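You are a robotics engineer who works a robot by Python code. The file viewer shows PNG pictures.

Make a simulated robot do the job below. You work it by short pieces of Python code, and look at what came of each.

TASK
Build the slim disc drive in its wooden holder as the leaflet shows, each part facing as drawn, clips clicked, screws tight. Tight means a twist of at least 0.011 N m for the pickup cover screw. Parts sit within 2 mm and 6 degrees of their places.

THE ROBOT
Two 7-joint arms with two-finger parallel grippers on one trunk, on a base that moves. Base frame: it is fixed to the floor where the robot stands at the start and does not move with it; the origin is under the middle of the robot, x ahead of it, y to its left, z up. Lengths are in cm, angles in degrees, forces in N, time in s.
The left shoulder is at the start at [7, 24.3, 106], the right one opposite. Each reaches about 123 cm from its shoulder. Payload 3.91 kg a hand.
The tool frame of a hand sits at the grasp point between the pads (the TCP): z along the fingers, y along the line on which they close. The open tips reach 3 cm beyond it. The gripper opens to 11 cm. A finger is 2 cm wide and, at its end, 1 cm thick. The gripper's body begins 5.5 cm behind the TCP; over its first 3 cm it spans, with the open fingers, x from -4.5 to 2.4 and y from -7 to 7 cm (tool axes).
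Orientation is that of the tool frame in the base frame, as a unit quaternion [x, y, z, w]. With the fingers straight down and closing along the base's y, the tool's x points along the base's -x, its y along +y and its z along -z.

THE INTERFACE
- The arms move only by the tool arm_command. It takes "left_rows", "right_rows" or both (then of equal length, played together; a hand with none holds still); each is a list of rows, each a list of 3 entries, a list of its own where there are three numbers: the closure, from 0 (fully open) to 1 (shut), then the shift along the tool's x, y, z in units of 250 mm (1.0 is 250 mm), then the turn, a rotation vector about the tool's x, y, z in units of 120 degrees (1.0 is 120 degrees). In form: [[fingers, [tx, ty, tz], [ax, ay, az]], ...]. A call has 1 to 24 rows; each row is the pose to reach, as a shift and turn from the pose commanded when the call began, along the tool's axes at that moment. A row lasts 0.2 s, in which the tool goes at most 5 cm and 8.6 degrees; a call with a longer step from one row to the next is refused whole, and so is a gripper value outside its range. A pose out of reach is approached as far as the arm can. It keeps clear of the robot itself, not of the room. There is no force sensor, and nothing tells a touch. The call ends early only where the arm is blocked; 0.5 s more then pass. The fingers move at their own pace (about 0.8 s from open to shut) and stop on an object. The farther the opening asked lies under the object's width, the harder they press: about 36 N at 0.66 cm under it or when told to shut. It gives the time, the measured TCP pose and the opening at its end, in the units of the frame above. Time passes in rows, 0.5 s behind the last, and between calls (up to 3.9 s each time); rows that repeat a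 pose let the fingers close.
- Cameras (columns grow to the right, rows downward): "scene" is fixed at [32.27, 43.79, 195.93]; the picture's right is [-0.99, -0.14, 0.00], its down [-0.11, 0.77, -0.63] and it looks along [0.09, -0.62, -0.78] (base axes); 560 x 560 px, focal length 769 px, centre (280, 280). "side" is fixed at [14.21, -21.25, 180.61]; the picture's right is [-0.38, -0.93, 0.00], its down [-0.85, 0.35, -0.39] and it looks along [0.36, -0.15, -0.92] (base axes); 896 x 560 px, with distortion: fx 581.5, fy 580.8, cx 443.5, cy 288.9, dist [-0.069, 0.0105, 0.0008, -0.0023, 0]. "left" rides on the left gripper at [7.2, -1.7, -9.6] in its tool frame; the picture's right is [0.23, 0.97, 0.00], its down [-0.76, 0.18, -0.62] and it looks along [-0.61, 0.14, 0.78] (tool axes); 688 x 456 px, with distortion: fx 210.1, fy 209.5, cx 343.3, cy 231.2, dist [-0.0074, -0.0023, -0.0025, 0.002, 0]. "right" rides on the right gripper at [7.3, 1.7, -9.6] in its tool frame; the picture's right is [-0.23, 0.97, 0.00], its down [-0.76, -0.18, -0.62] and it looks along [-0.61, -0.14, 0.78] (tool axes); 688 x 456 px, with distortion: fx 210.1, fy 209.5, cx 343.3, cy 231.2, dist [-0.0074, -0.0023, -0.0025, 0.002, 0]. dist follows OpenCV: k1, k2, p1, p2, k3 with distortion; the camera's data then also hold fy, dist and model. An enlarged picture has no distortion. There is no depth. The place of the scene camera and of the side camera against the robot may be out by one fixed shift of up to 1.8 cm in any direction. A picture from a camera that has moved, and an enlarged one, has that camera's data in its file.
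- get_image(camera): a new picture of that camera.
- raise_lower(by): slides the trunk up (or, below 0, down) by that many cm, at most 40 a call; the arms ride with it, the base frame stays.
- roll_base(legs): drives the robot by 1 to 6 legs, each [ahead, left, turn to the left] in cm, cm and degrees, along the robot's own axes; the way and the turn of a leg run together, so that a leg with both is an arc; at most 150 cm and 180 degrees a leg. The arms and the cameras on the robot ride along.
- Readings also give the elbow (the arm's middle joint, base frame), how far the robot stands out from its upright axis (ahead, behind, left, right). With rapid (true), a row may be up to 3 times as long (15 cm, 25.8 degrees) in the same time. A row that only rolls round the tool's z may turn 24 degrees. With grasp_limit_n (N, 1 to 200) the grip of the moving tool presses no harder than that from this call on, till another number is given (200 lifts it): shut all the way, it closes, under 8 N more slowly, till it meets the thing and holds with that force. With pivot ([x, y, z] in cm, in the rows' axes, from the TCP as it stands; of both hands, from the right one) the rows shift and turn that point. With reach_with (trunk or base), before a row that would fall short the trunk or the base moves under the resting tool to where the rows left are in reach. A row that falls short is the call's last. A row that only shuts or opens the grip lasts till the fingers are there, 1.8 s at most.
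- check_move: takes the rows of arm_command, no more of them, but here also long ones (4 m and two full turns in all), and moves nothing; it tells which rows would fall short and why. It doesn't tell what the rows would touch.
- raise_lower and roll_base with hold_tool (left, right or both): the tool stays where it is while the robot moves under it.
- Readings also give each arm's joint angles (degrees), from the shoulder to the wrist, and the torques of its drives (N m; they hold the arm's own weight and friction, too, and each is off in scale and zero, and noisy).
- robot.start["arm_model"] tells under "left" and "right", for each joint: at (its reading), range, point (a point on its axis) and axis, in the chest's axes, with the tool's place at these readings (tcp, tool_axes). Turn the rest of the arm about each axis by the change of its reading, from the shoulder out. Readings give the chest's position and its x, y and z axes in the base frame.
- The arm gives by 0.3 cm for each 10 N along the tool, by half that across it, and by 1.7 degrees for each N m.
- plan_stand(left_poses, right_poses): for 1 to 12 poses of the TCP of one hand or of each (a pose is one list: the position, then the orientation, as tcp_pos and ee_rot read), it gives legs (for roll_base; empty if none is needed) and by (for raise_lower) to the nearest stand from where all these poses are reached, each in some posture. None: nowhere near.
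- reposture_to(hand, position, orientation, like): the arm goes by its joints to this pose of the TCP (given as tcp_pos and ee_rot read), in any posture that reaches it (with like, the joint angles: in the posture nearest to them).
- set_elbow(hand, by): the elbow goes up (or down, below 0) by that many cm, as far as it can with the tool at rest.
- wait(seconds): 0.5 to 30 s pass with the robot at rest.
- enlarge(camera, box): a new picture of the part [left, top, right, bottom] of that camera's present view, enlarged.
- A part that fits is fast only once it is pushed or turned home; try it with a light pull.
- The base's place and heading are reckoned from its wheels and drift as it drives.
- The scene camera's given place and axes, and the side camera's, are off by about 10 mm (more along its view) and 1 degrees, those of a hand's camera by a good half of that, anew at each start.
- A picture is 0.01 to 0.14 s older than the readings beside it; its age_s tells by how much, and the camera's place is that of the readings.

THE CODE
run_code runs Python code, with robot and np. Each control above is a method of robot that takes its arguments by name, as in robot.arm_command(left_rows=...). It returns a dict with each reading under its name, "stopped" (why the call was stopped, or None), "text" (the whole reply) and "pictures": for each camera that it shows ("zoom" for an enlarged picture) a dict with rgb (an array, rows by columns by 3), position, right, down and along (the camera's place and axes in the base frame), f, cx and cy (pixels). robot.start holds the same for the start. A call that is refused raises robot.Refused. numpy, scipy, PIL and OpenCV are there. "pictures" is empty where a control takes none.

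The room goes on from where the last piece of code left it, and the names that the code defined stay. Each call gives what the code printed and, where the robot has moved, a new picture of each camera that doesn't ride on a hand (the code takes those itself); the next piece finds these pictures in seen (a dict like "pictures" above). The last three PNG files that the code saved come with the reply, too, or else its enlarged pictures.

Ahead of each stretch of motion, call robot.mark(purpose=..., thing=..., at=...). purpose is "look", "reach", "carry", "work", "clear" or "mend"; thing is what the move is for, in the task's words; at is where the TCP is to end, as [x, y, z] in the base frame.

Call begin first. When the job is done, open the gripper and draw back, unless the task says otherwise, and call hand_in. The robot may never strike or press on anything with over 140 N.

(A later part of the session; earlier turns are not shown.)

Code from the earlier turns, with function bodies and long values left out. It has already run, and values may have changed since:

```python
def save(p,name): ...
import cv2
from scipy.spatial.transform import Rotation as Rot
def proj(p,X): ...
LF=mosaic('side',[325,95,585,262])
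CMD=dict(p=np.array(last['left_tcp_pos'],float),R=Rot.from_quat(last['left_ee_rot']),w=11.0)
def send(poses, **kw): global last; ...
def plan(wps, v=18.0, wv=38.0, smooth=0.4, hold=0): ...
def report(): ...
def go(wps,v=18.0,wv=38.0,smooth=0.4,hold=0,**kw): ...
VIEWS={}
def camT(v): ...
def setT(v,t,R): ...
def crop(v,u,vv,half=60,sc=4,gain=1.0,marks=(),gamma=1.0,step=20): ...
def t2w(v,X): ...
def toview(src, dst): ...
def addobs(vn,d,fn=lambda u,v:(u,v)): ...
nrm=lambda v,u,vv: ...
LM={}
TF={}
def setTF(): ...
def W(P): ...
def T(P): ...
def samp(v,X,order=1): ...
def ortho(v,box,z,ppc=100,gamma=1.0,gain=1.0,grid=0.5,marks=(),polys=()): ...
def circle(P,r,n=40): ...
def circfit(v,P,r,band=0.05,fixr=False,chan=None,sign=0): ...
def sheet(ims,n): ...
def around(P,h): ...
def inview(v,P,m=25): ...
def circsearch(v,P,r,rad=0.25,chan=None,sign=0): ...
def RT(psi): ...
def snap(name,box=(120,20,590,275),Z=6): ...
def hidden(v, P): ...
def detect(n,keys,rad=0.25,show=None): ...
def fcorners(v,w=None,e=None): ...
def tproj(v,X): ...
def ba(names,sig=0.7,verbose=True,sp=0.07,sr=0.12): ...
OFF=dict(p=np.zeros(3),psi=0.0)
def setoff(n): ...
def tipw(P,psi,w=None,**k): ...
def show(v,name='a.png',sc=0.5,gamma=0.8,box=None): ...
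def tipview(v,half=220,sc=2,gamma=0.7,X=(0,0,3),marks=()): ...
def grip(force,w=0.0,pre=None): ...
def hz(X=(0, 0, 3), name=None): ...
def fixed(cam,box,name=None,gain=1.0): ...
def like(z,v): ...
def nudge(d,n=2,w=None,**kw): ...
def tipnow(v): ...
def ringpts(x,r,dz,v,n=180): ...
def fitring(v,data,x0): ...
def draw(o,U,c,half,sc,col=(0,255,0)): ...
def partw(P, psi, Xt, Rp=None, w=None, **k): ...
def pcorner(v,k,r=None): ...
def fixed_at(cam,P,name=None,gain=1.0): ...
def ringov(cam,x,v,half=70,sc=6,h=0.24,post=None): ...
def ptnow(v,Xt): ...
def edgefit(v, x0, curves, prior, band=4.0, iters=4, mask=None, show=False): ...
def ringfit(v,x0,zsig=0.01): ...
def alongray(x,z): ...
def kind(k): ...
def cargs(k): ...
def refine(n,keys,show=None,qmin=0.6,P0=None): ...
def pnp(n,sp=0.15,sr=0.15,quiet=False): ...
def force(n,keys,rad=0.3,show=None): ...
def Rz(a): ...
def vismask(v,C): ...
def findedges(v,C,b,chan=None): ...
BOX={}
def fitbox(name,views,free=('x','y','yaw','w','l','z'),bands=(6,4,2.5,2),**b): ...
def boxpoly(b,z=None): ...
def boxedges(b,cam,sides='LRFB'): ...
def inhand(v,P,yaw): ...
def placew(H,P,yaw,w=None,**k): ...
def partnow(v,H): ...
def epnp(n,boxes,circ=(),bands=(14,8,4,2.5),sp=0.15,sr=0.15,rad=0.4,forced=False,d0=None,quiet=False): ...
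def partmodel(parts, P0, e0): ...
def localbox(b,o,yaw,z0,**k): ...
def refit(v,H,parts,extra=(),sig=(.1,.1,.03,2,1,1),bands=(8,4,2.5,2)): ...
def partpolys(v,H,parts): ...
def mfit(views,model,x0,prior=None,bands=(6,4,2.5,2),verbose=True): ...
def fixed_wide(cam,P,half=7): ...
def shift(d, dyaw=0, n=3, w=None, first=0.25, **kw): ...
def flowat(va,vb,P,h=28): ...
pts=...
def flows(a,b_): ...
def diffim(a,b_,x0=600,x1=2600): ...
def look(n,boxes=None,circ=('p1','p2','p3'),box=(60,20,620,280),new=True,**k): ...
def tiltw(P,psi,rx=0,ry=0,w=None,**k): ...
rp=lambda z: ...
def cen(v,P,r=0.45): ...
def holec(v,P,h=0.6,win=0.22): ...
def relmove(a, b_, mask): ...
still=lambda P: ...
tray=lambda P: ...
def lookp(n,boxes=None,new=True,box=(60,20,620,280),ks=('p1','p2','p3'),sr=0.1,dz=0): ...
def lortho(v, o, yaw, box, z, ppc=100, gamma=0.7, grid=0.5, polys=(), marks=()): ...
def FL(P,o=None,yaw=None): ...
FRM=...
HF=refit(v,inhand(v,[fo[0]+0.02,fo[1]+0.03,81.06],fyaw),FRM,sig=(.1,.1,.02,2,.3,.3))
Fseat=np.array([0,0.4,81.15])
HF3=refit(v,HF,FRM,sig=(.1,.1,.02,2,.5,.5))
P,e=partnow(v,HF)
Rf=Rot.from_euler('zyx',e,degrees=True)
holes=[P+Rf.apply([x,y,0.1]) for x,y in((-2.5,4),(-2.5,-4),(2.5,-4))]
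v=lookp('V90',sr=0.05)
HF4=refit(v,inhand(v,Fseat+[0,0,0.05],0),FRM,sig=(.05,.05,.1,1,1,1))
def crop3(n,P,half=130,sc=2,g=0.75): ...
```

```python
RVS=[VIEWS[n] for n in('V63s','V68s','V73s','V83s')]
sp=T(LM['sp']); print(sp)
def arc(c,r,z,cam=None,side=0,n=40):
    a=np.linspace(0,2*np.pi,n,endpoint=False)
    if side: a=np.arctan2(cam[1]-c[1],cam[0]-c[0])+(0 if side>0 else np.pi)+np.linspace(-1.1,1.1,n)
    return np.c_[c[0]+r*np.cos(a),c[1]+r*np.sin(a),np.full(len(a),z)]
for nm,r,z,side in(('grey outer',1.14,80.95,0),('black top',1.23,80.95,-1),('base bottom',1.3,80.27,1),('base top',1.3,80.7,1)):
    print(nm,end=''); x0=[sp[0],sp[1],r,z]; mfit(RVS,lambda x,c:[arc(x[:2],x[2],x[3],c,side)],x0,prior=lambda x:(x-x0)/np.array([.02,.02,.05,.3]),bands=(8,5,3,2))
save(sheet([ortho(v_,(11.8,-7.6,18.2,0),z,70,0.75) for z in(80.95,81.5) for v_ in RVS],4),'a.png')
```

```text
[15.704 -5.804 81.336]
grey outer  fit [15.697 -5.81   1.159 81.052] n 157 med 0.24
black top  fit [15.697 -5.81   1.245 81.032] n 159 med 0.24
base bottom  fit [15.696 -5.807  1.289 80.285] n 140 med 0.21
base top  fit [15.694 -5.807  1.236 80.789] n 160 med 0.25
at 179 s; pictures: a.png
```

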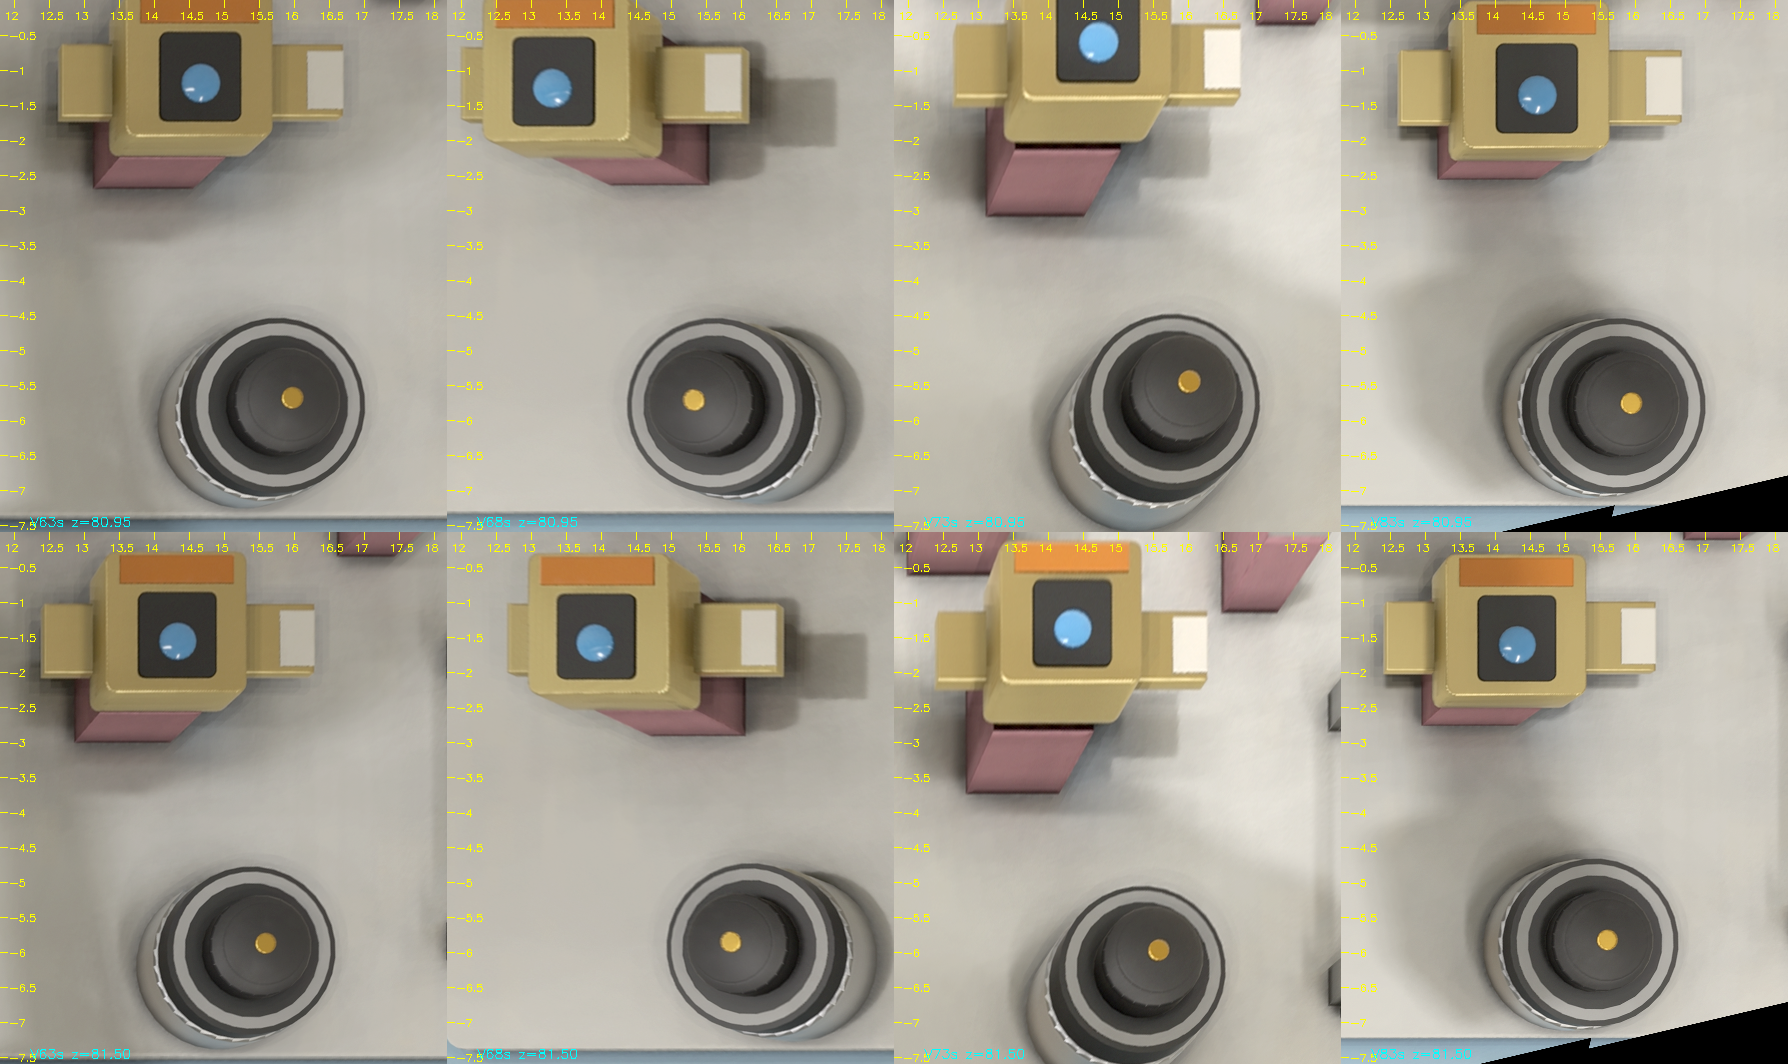

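```python
robot.mark(purpose='clear',thing='frame',at=list(map(float,CMD['p']+[0,0,1.6])))
p0=CMD['p'].copy(); OFF['p']=np.array([-0.2,-0.06,0.03]); OFF['psi']=0.05
SP=np.array([15.697,-5.808,80.27])
tg=tipw(SP+[0,0,1.35],0,3.3)
robot.mark(purpose='reach',thing='spindle motor',at=list(map(float,tg['p'])))
go([dict(p=p0+[0,0,1.7],v=7),tipw(SP+[-0.5,0.1,3.0],0,3.3,wv=42),dict(tg,v=5)])
v=snap('V91',(60,20,620,280)); epnp('V91',['matR'],['sp','wr'],sr=0.08)
FS=fixed_wide('side',[0,0.5,81.3]); FC=fixed_wide('scene',[0,0.5,81.3])
show(v,'a.png',0.45); save(sheet([FS['rgb'],FC['rgb']],2),'b.png')
```

```text
t 182.9 tcp [ 31.81 -43.68  84.73] yaw -25.41 w 3.34 | meas-cmd [0.153 0.187 0.14 ] rot [ 0.198 -0.162 -0.082] | elbow [61.66, -2.91, 109.69] q [77.4, -4.6, -100.2, 106.5, -105.1, 85.0, -74.0] tq [50.47, -3.51, 29.92, 9.06, -0.31, 0.18, -0.35]
V91 {'matR': [0.2, 0.0, 0.1], 'sp': 0.3} sd 0.013
  tip [15.758 -5.782 81.735] psi -0.11 axis [-0.213  0.061] tip-cmdtip [-0.139 -0.034  0.145] true-read [ 0.107 -0.096  0.005] [-0.032  0.016  0.02 ]
at 183 s; pictures: scene, side, a.png, b.png
```

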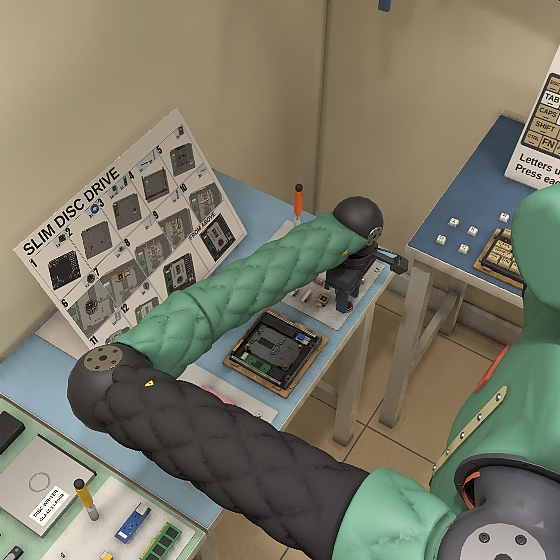

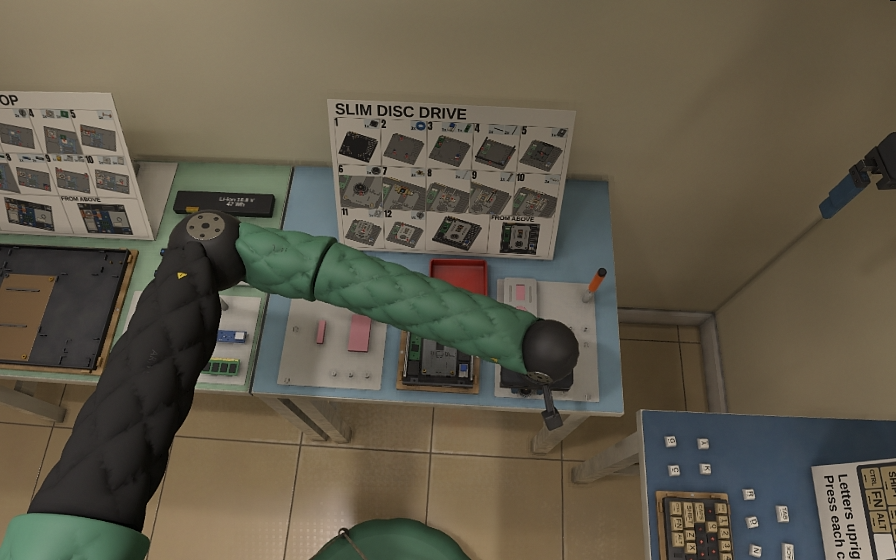

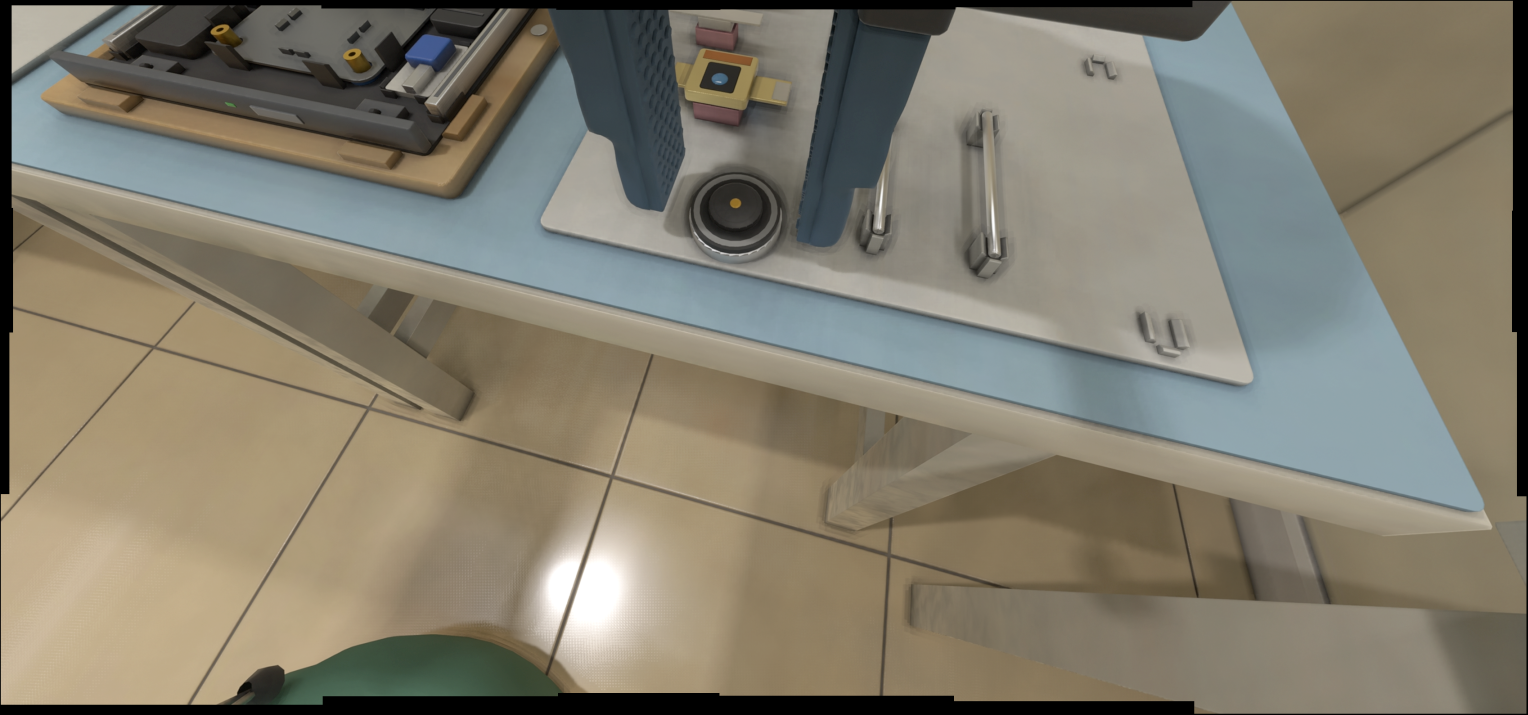

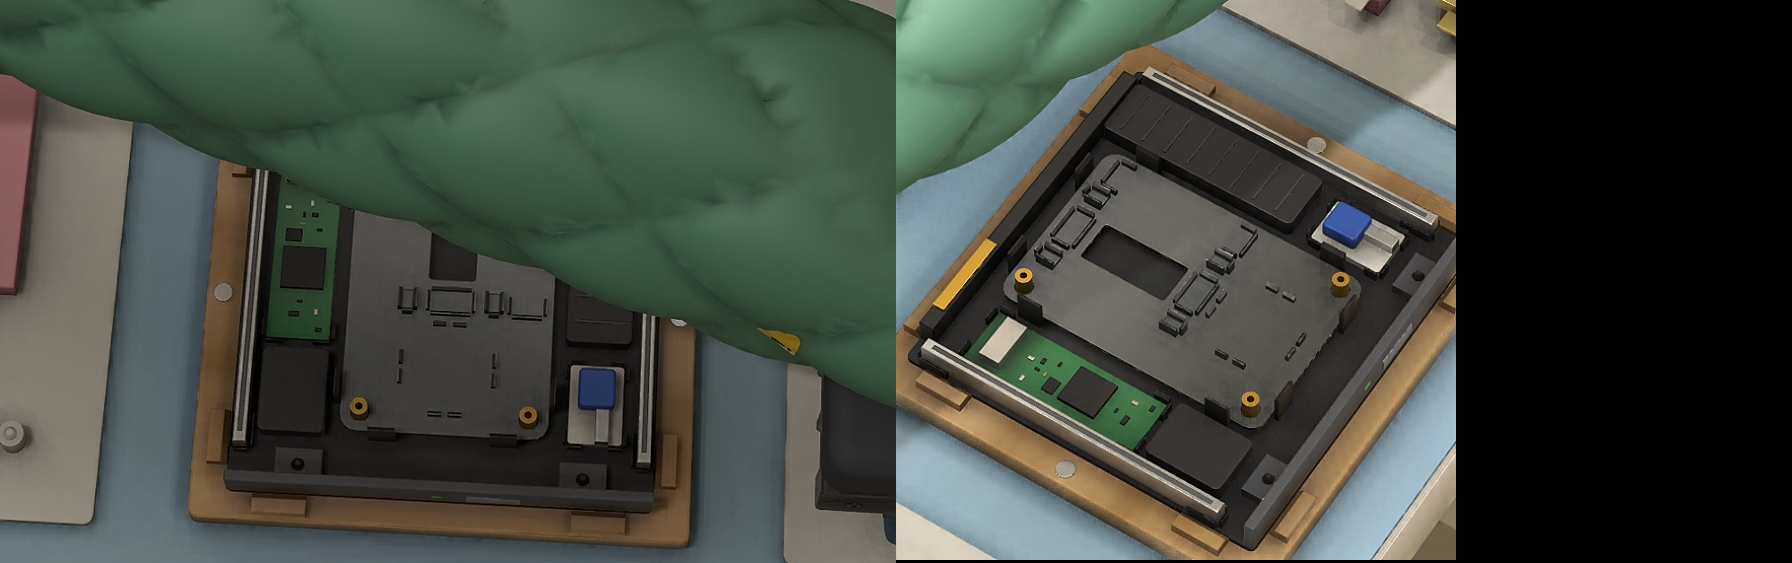

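```python
robot.mark(purpose='reach',thing='spindle motor',at=list(map(float,CMD['p']-[0,0,1.1])))
shift([-0.045,-0.02,-1.09],0.05,4,w=3.1)
send([(CMD['p'],CMD['R'],2.05)],grasp_limit_n=28); report()
v=snap('V92',(60,20,620,280)); epnp('V92',['matR'],['wr'],sr=0.08)
def spinfit(v,P0,z=None,sig=(.1,.1,.02)):
    x0=np.array(P0,float)
    return mfit([v],lambda x,c:[arc(x,1.159,x[2]+0.78),arc(x,0.145,x[2]+1.066,n=20)],x0,prior=lambda x:(x-x0)/np.array(sig),bands=(8,4,2.5,2))
P=spinfit(v,SP); HS=inhand(v,P,0); print(HS[0])
save(tipview(v),'a.png')
```

```text
t 183.8 tcp [ 31.57 -43.85  83.64] yaw -25.41 w 3.08 | meas-cmd [-0.088 -0.032  0.14 ] rot [ 0.224 -0.05  -0.132] | elbow [61.19, -3.25, 108.88] q [76.8, -4.7, -100.9, 106.1, -105.8, 84.4, -74.2] tq [50.37, -4.53, 30.2, 9.66, -0.55, 0.05, -0.26]
t 184.8 tcp [ 31.6  -43.8   83.67] yaw -25.41 w 2.51 | meas-cmd [-0.058  0.018  0.17 ] rot [ 0.     0.    -0.132] | elbow [61.24, -3.18, 108.81] q [76.9, -4.5, -100.9, 106.2, -105.9, 84.3, -74.1] tq [49.58, -5.27, 30.11, 8.78, -0.16, 0.29, -0.49]
V92 {'matR': [0.0, 0.0, 0.1]} sd 0.013
  tip [15.695 -5.814 80.615] psi -0.14 axis [-0.009  0.001] tip-cmdtip [-0.157 -0.046  0.115] true-read [-0.165  0.014 -0.055] [ 0.008 -0.005 -0.004]
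  fit [15.696 -5.835 80.309] n 59 med 0.54
[ 0.021 -0.001  3.305]
at 185 s; pictures: scene, side, a.png
```

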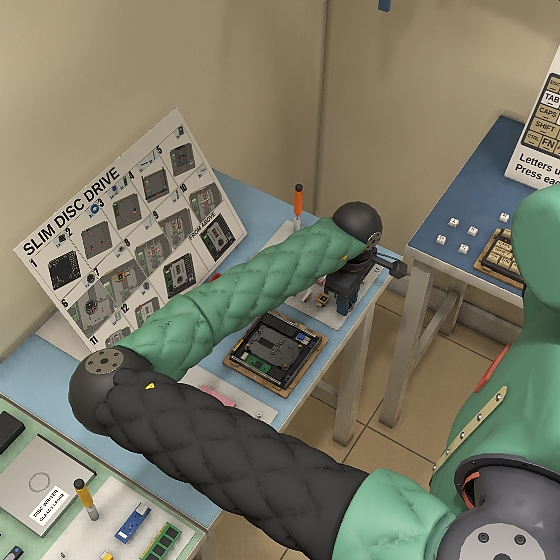

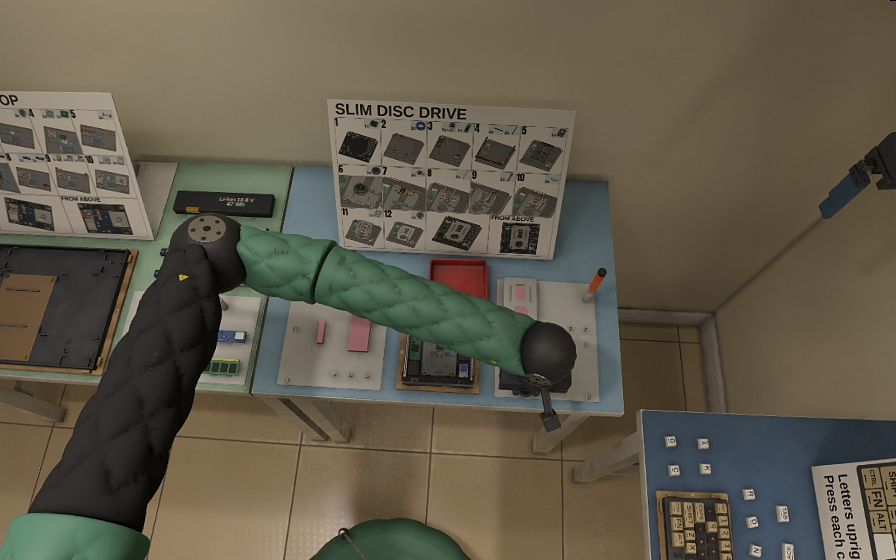

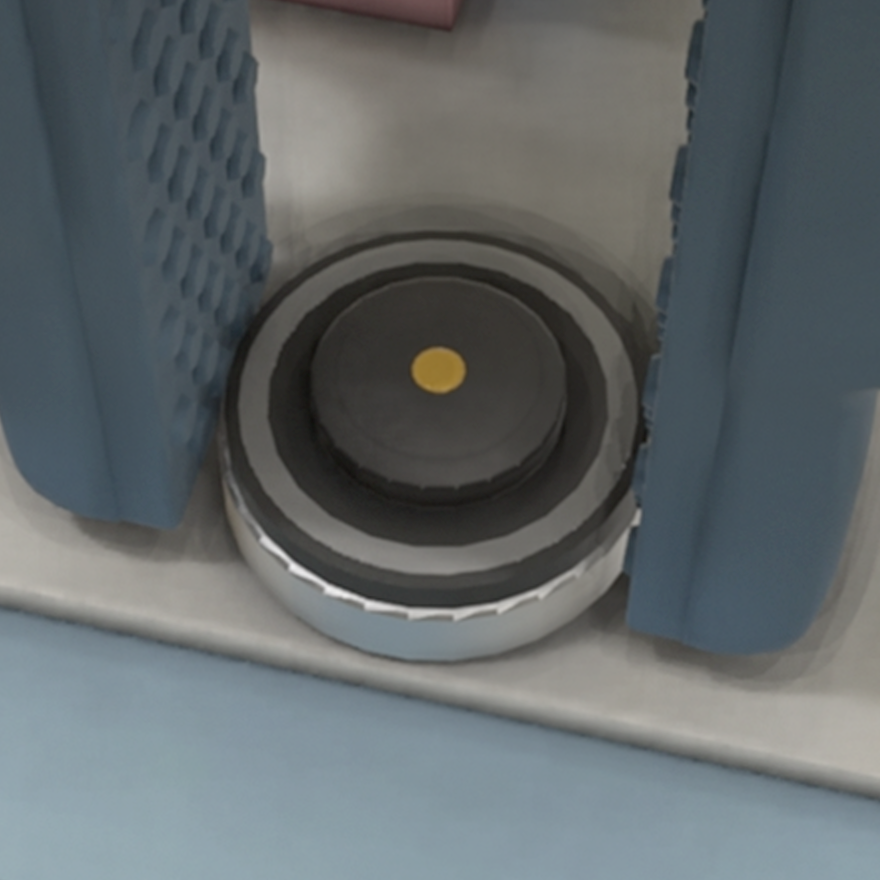

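```python
HS=inhand(v,[15.696,-5.818,80.285],0)
Sseat=np.array([0,-2.2,81.25])
OFF['p']=np.array([-0.16,-0.08,0.06]); OFF['psi']=0.0
tg=placew(HS,Sseat+[0,0,0.5],0)
robot.mark(purpose='carry',thing='spindle motor to its seat on the frame',at=list(map(float,tg['p'])))
go([dict(p=CMD['p']+[0,0,2.7],v=8),placew(HS,Sseat+[0.4,-0.1,1.8],0,v=15),dict(tg,v=4)])
v=lookp('V93',sr=0.05); print(partnow(v,HS)); P=spinfit(v,partnow(v,HS)[0])
show(v,'a.png',0.45)
save(ortho(v,(-3.3,-4.8,3.3,0.8),81.5,200,0.6,polys=[circle([0,-2.2,81.5],1.33),circle([0,-2.2,81.5],1.45)]),'b.png')
```

```text
t 187.4 tcp [ 41.74 -31.08  85.13] yaw -25.41 w 2.51 | meas-cmd [0.08  0.107 0.11 ] rot [-0.008  0.005  0.004] | elbow [66.49, 12.24, 111.59] q [79.8, 12.7, -101.2, 117.7, -105.7, 82.8, -80.0] tq [52.3, -1.96, 27.16, 8.31, -0.43, 0.23, -0.27]
V93 {'railL': [0.2, 0.2, 0.1], 'railR': [0.2, 0.1, 0.3, 0.3], 'bezS': [0.8, 0.5], 'lugR': [0.4, 0.1, 1.9], 'lugL': [0.6, 0.3, None], 'lever2': [0.8, 0.5, 0.6], 'p1': 0.4, 'p2': 0.4} sd 0.005
  tip [-0.012 -2.147 82.023] psi -0.25 axis [0.034 0.1  ] tip-cmdtip [-0.171 -0.031  0.004] true-read [-0.043 -0.063 -0.107] [-0.073 -0.076 -0.115]
(array([-0.011, -2.151, 81.694]), array([-0.112, -0.043,  0.099]))
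  fit [-0.011 -2.178 81.732] n 59 med 0.5
at 187 s; pictures: scene, side, a.png, b.png
```

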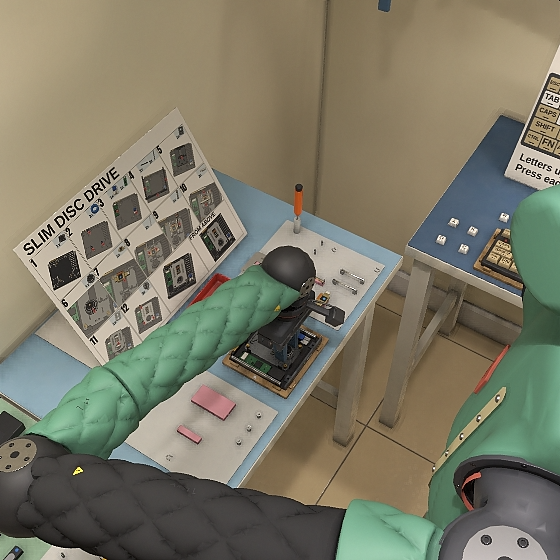

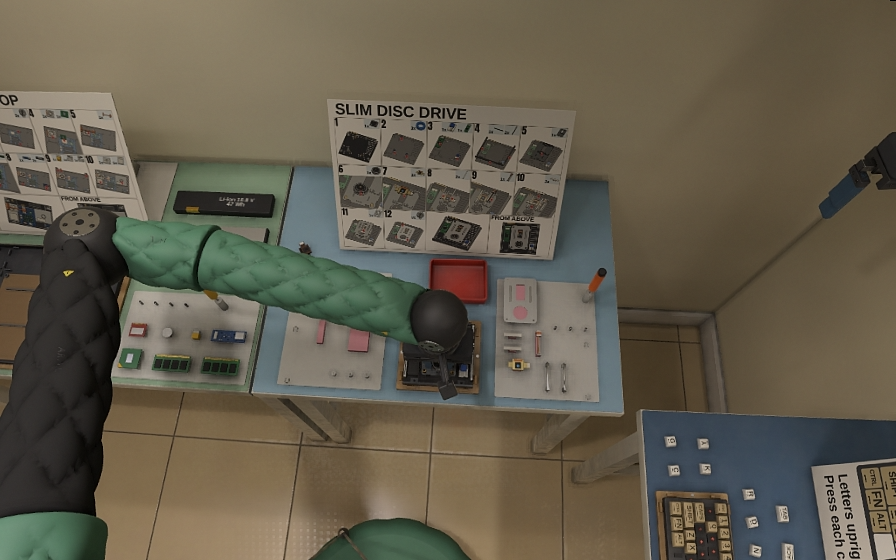

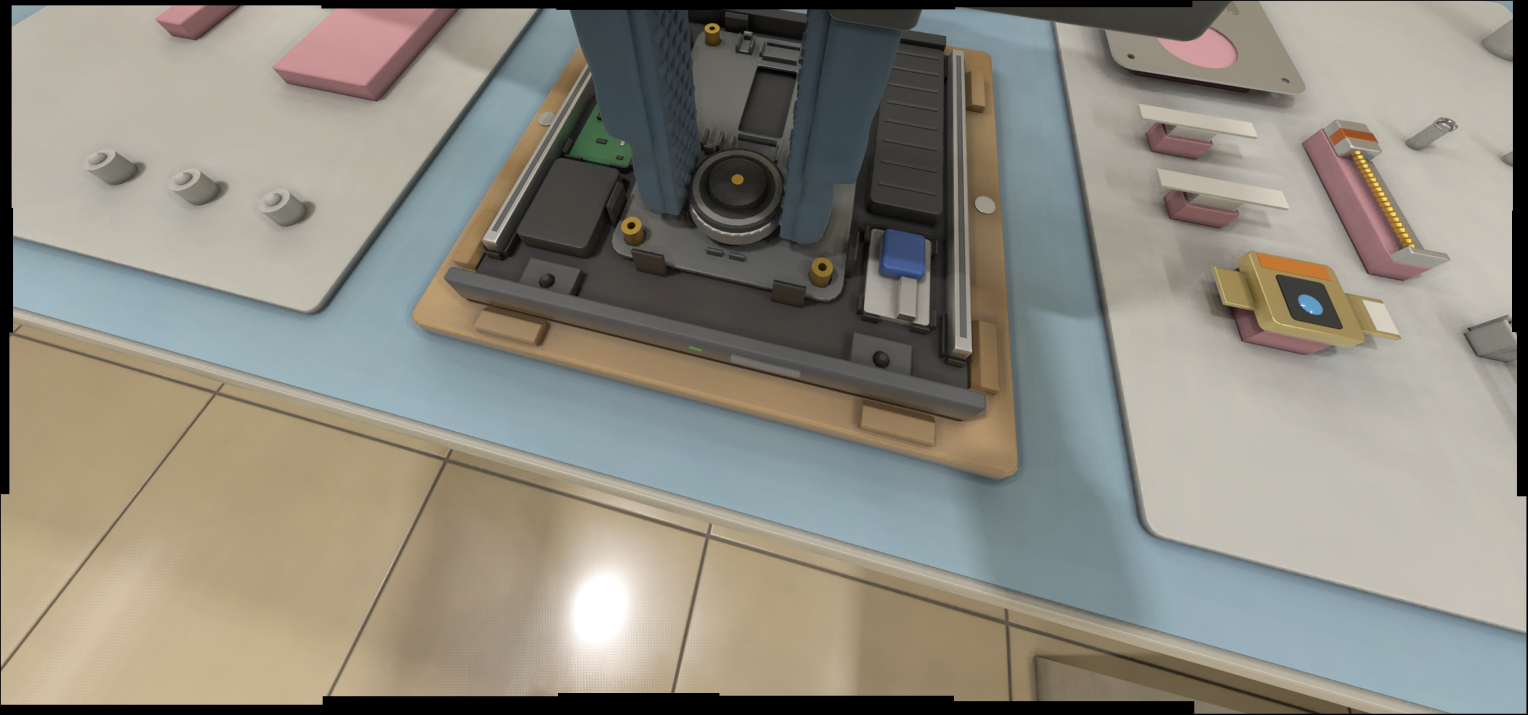

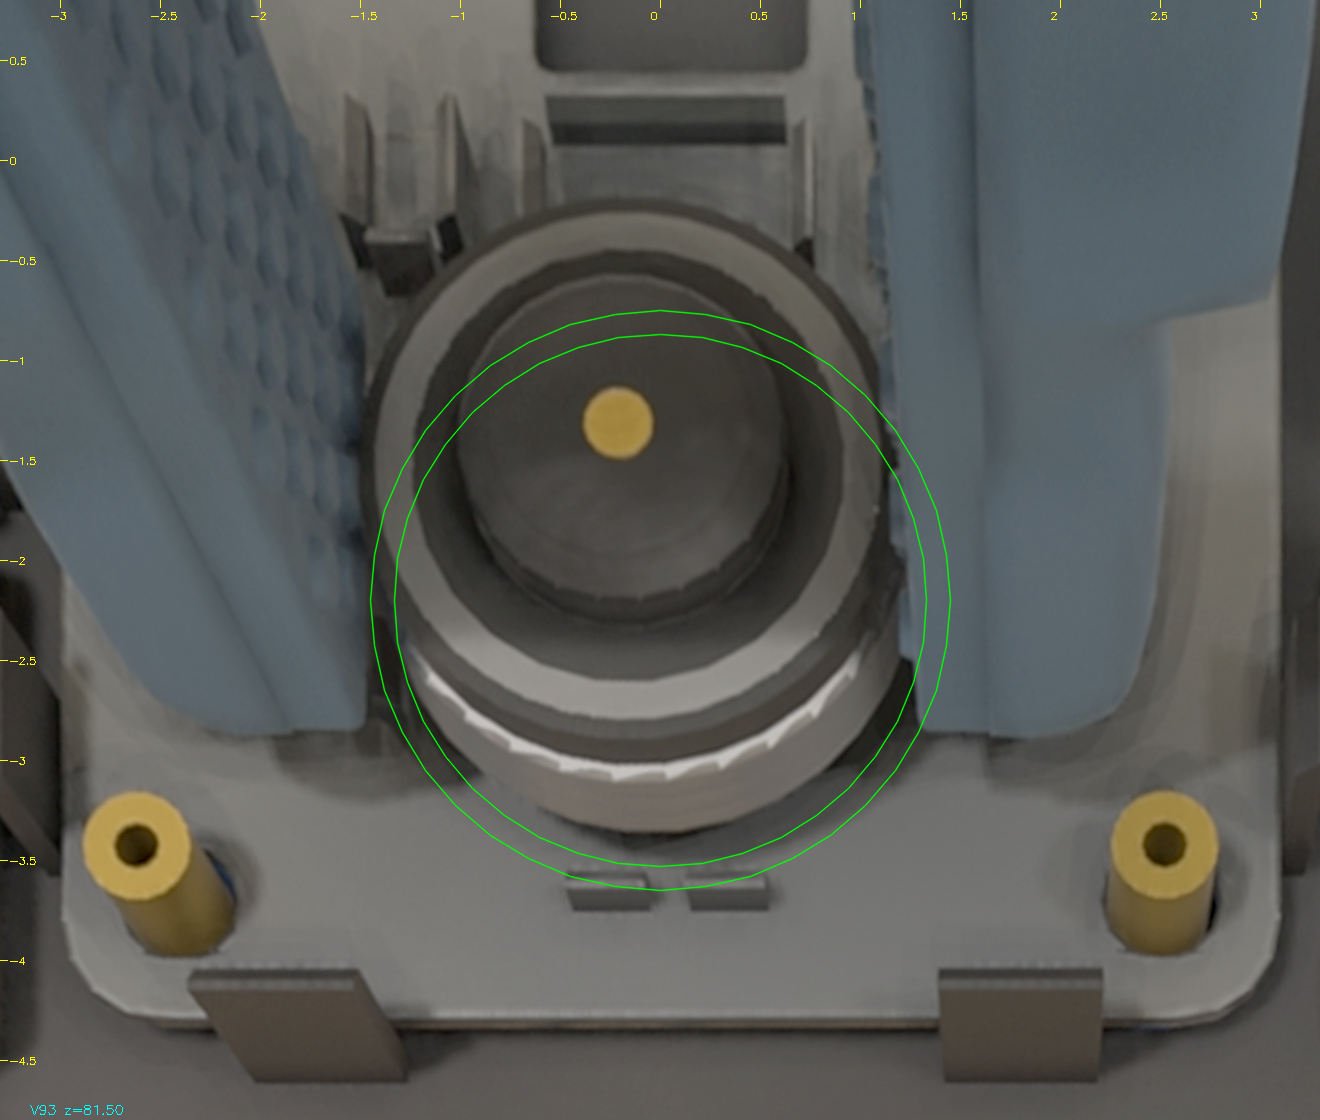

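```python
FRM2=[dict(c=[0,0],yaw=0,w=6.2,l=9.2,z=0.1,t=0.1,m=0.7,n=30,sides='RB'),dict(c=[0,1.7],yaw=0,w=1.4,l=3.0,z=0.1,t=0,m=0.2,n=14,sides='LRB'),dict(c=[0,-3.6],yaw=0,w=2.6,l=2.0,z=0.1,t=0,m=0.1,n=14,sides='F')]
x=mfit([VIEWS['V90'],VIEWS['V93']],partmodel(FRM2,Fseat,np.zeros(3)),np.zeros(6),prior=lambda x:x/np.array([.05,.05,.05,1,.5,.5]),bands=(4,2.5,2))
Fpose=(Fseat+x[:3],x[3:]); Sx=Fpose[0]+Rz(x[3]).apply([0,-2.6,0.1]); print(Fpose,Sx)
```

```text
fit [ 0.02  -0.003  0.044 -0.162  0.15  -0.156] n 136 med 0.32
(array([ 0.02 ,  0.397, 81.194]), array([-0.162,  0.15 , -0.156])) [ 0.013 -2.203 81.294]
at 187 s; pictures: none, as the robot has not moved
```

```python
robot.mark(purpose='carry',thing='spindle motor into its seat',at=list(map(float,CMD['p']-[0,0,0.4])))
shift([0.02,-0.04,-0.34],0,4)
v=lookp('V94',sr=0.05); print(partnow(v,HS)); P=spinfit(v,partnow(v,HS)[0])
save(ortho(v,(-3.3,-4.8,3.3,0.8),81.5,160,0.6),'b.png')
```

```text
t 188.5 tcp [ 41.67 -31.03  84.91] yaw -25.41 w 2.51 | meas-cmd [0.054 0.158 0.23 ] rot [-0.008  0.005  0.004] | elbow [66.83, 12.02, 111.67] q [79.6, 12.7, -101.4, 117.6, -105.9, 82.7, -80.0] tq [53.87, -2.33, 27.64, 9.6, -0.35, 0.05, -0.58]
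V94 {'railL': [0.3, 0.3, 0.3], 'railR': [0.3, 0.1, 0.2, 0.2], 'bezS': [0.7, 0.4], 'lugR': [0.8, 0.1, 1.8], 'lugL': [0.5, 0.2, None], 'lever2': [0.6, 0.4, 0.4], 'p2': 0.3, 'p3': 0.3} sd 0.004
  tip [ 0.018 -2.149 81.723] psi -0.26 axis [0.003 0.122] tip-cmdtip [-0.161  0.007  0.044] true-read [ 0.005  0.019 -0.187] [-0.055 -0.109 -0.13 ]
(array([ 0.019, -2.153, 81.394]), array([-0.126, -0.012,  0.12 ]))
  fit [ 0.02  -2.18  81.432] n 59 med 0.53
at 189 s; pictures: scene, side, b.png
```

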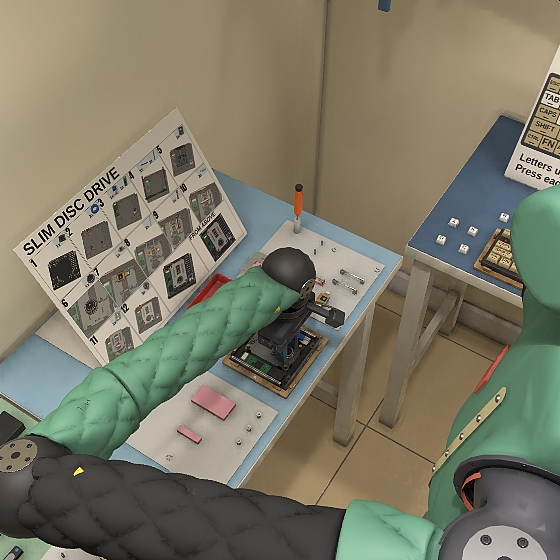

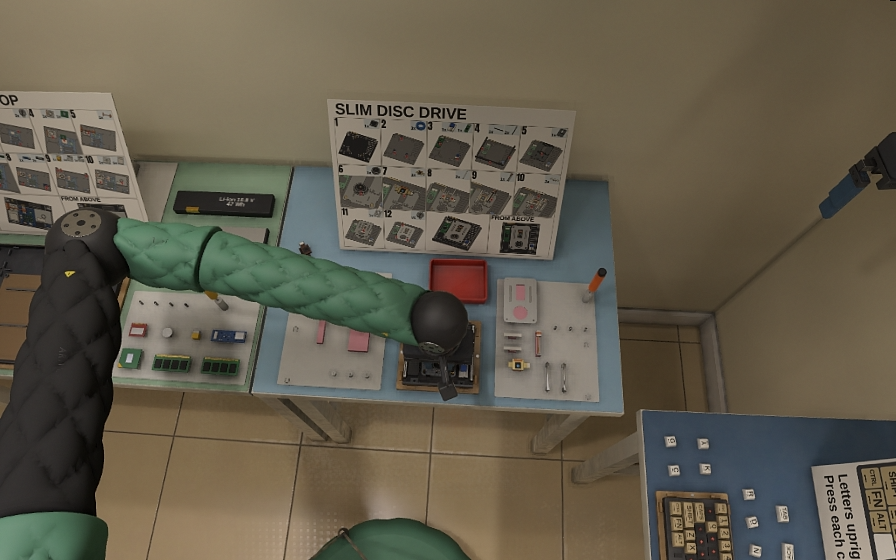

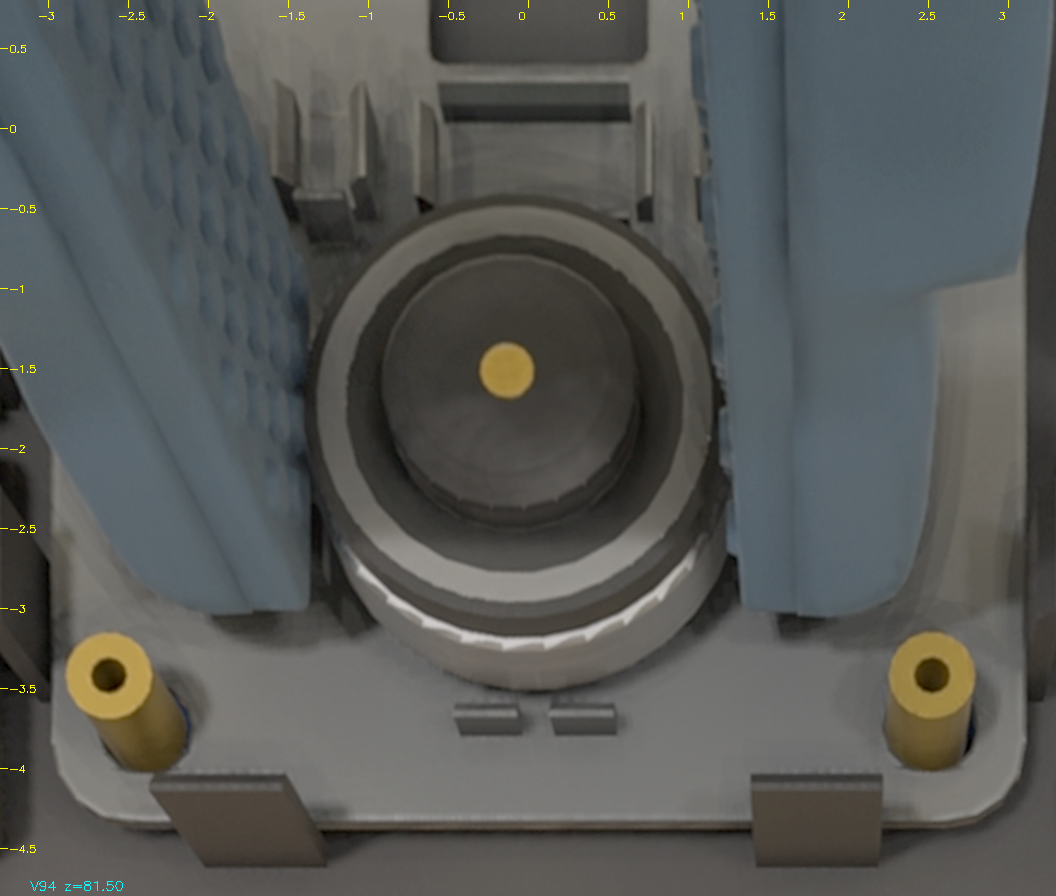

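```python
robot.mark(purpose='work',thing='press the spindle motor home, then a light pull',at=list(map(float,CMD['p']-[0,0,0.13])))
p0,R0=CMD['p'].copy(),CMD['R']; d=TF['R'].apply([-0.005,-0.045,0]); w0=CMD['w']
send([(p0+d+[0,0,z],R0,w0) for z in(-0.02,-0.2,-0.55,-0.95,-0.95)]); report()
v=lookp('V95',sr=0.05); print(partnow(v,HS)); P=spinfit(v,partnow(v,HS)[0],sig=(.1,.1,.1))
nudge([0,0,1.0],3)
v=lookp('V96',sr=0.05); print(partnow(v,HS)); P=spinfit(v,partnow(v,HS)[0],sig=(.1,.1,.1))
pts.update(ftab=[0.3,-3.62,81.5],fwin=[-0.7,0.6,81.25],fback=[-1.3,4.3,81.6],hub=[0,-2.2,82.35])
flows('V95','V96'); save(diffim('V95','V96'),'a.png')
```

```text
t 189.6 tcp [ 41.72 -31.03  84.46] yaw -25.29 w 2.51 | meas-cmd [0.143 0.134 0.73 ] rot [-0.058 -0.218  0.115] | elbow [66.58, 12.06, 111.08] q [79.4, 12.5, -101.6, 117.4, -106.3, 82.6, -79.9] tq [42.68, -3.8, 16.2, 7.3, -0.16, -0.85, -0.34]
V95 {'railL': [0.3, 0.3, 0.1], 'railR': [0.2, 0.1, 0.2, 0.2], 'bezS': [0.5, 0.3], 'lugR': [0.3, 0.4, 0.3], 'lugL': [0.5, 0.1, 0.9], 'lever2': [0.7, 0.6, 0.5], 'p2': 0.3, 'p3': 0.2} sd 0.004
  tip [ 0.014 -2.175 81.479] psi -0.10 axis [-0.038  0.287] tip-cmdtip [-0.16   0.026  0.75 ] true-read [ 0.024 -0.061  0.019] [-0.038 -0.052 -0.084]
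(array([ 0.015, -2.178, 81.15 ]), array([0.031, 0.029, 0.286]))
  fit [ 0.042 -2.259 81.286] n 58 med 0.21
t 190.5 tcp [ 41.7  -31.03  84.9 ] yaw -25.29 w 2.51 | meas-cmd [0.123 0.134 0.17 ] rot [-0.145 -0.081  0.115] | elbow [66.91, 12.09, 111.7] q [79.7, 12.7, -101.4, 117.8, -106.1, 82.7, -79.7] tq [51.67, -3.61, 26.93, 11.12, 0.18, 0.04, -0.32]
V96 pnp {'p1': 0.2, 'p2': 0.3, 'p3': 0.4} true-read [-0.037 -0.045 -0.067] [ 0.014  0.013 -0.016]
  tip [-0.032 -2.184 81.833] psi -0.04 axis [  0.073   0.151 -57.3  ] tip-cmdtip [-0.207  0.016  0.103]
(array([-0.031, -2.188, 81.503]), array([ 0.1  , -0.082,  0.15 ]))
  fit [-0.003 -2.267 81.641] n 58 med 0.21
V95 V96 {'p1': [0.6, -9.1], 'p2': [-7.9, -15.3], 'p3': [0.0, -14.1], 'latch': [4.1, -14.4], 'lug': [2.6, -11.6], 'wr': [6.5, -15.3], 'wl': [-10.3, -16.1], 'cleatFR': [9.6, -9.1], 'rail': [-13.9, -14.8], 'lugL': [-11.9, -13.8], 'peg': [-20.9, -15.3], 'rib': [4.4, -16.2], 'lever': [3.7, -13.2], 'plateF': [2.9, -12.8], 'ftab': [0.0, -0.1], 'fwin': [-0.4, 0.4], 'fback': [-0.4, 1.2], 'hub': [-0.2, -0.0]}
at 190 s; pictures: scene, side, a.png
```

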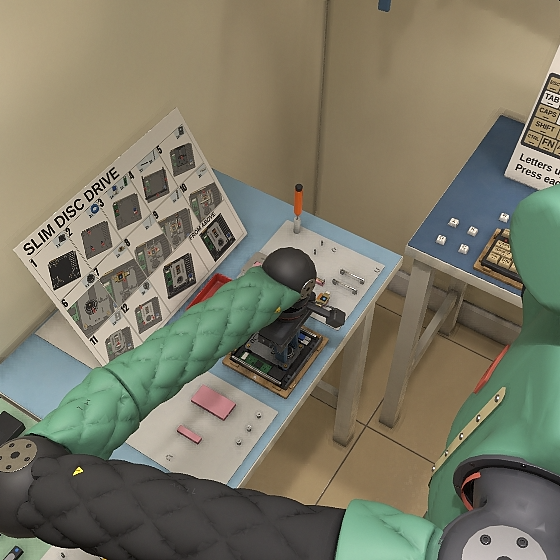

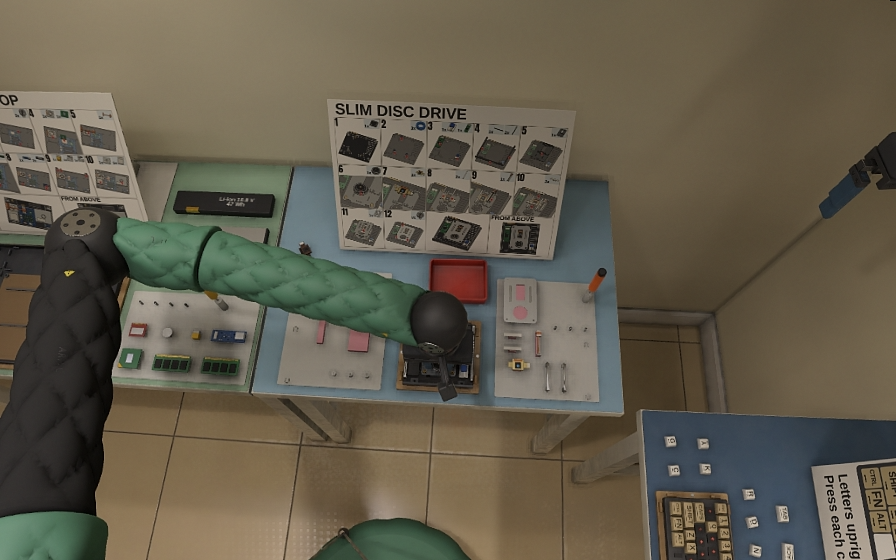

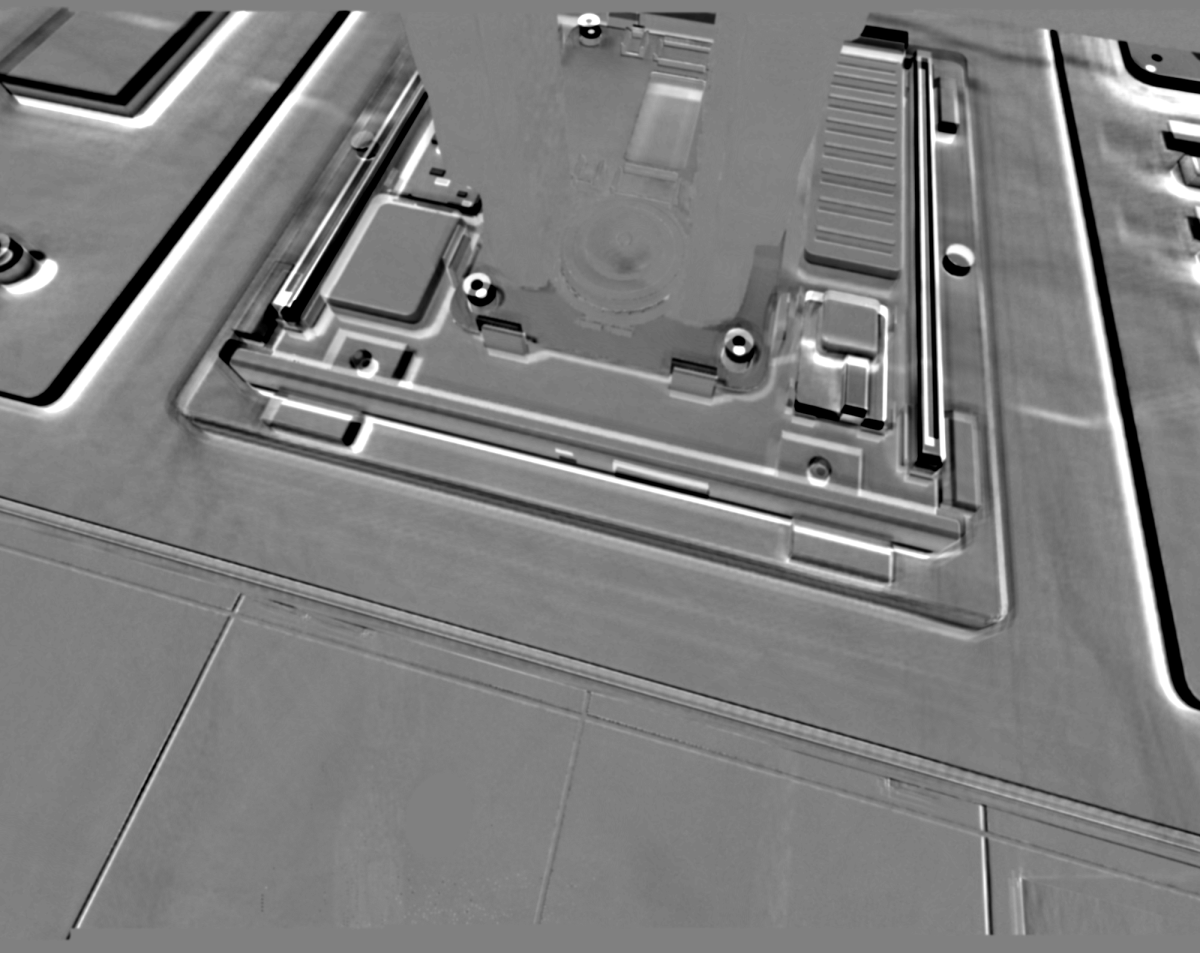

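```python
robot.mark(purpose='clear',thing='spindle motor',at=list(map(float,CMD['p']+[0,0,1.2])))
p0,R0=CMD['p']+TF['R'].apply([0.02,-0.01,-0.32]),CMD['R']
send([(p0+[0,0,0.1],R0,CMD['w']),(p0,R0,CMD['w']),(p0,R0,3.0),(p0+[0,0,0.03],R0,3.0)]); report()
v=lookp('V97',sr=0.05)
for n in('V91','V93','V94'):
    m=n+'s'; VIEWS[m]=dict(VIEWS[n],name=m); v_=VIEWS[m]
    d=np.r_[v_['tp']-v_['tcp'],np.degrees((v_['tR']*v_['R'].inv()).as_rotvec())]
    cs=[c for c in('wr','wl','ch2','ch3','ch1') if inview(v_,T(LM[c]),45) and vismask(v_,np.array([LM[c]]))[0]]
    epnp(m,['matR'],cs,d0=d,sr=0.08,rad=0.2)
RVS=[VIEWS[n] for n in('V63s','V68s','V73s','V83s','V91s','V93s')]
fitbox('pkBlack',RVS,c=[14.2,-1.55],yaw=0,w=1.1,l=1.2,z=81.65,t=0,m=0.12,n=10,bands=(10,6,3,2))
fitbox('pkOrange',RVS,c=[14.2,-0.62],yaw=0,w=1.6,l=0.4,z=81.65,t=0,m=0.05,n=10,bands=(8,5,3,2))
fitbox('pkWhite',RVS,c=[16.12,-1.52],yaw=0,w=0.5,l=0.8,z=81.35,t=0,m=0.05,n=8,bands=(10,6,3,2))
save(sheet([ortho(v_,(12,-3.4,17,0.2),81.65,110,0.75,polys=[boxpoly(BOX[k]) for k in('pkBlack','pkOrange','pkWhite')]) for v_ in RVS],3),'a.png')
im=LF['rgb']; save(sheet([cv2.resize(im[490:720,340:620],None,fx=3,fy=3,interpolation=cv2.INTER_CUBIC),cv2.resize(im[500:730,600:880],None,fx=3,fy=3,interpolation=cv2.INTER_CUBIC),cv2.resize(im[510:740,860:1140],None,fx=3,fy=3,interpolation=cv2.INTER_CUBIC),cv2.resize(im[750:980,1030:1310],None,fx=3,fy=3,interpolation=cv2.INTER_CUBIC)],2),'b.png')
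```

```text
t 191.7 tcp [ 41.59 -31.09  84.57] yaw -25.41 w 3.01 | meas-cmd [0.031 0.088 0.13 ] rot [ 0.104 -0.02   0.004] | elbow [66.9, 11.97, 111.17] q [79.4, 12.5, -101.6, 117.5, -106.1, 82.6, -79.8] tq [53.23, -2.97, 26.41, 9.36, -0.31, 0.37, -0.4]
V97 {'railL': [0.4, 0.3, 0.4], 'railR': [0.3, 0.2, 0.0], 'bezS': [0.6, 0.3], 'lugR': [0.5, 0.4, 0.3], 'lugL': [0.3, 0.3, 1.1], 'lever2': [0.4, 0.4, 0.2], 'p2': 0.3, 'p3': 0.2} sd 0.004
  tip [ 0.097 -2.268 81.485] psi -0.12 axis [-0.057  0.007] tip-cmdtip [-0.097 -0.057  0.045] true-read [-0.002 -0.047 -0.085] [-0.063 -0.006  0.013]
V91s {'matR': [0.0, 0.0, 0.1]} sd 0.014
  tip [15.762 -5.782 81.735] psi -0.11 axis [-0.23   0.064] tip-cmdtip [-0.135 -0.034  0.145] true-read [ 0.111 -0.096  0.005] [-0.018  0.006  0.025]
V93s {'matR': [0.0, 0.0], 'wr': 0.7, 'wl': 0.4} sd 0.014
  tip [-0.025 -2.146 82.039] psi -0.14 axis [ 0.011 -0.016] tip-cmdtip [-0.184 -0.03   0.019] true-read [-0.055 -0.056 -0.091] [-0.003  0.019 -0.011]
V94s {'matR': [0.0, 0.1], 'wr': 0.6, 'wl': 0.3} sd 0.013
  tip [ 0.    -2.195 81.741] psi -0.14 axis [ 0.012 -0.009] tip-cmdtip [-0.179 -0.039  0.061] true-read [-0.014 -0.021 -0.169] [-0.007  0.014 -0.011]
pkBlack  fit [14.187 -1.622 -0.031  1.112  1.214 81.729] n 240 med 0.24
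pkOrange  fit [14.188 -0.688 -0.058  1.607  0.413 81.712] n 219 med 0.24
pkWhite  fit [16.131 -1.471  0.125  0.491  0.896 81.372] n 183 med 0.25
at 192 s; pictures: scene, side, a.png, b.png
```

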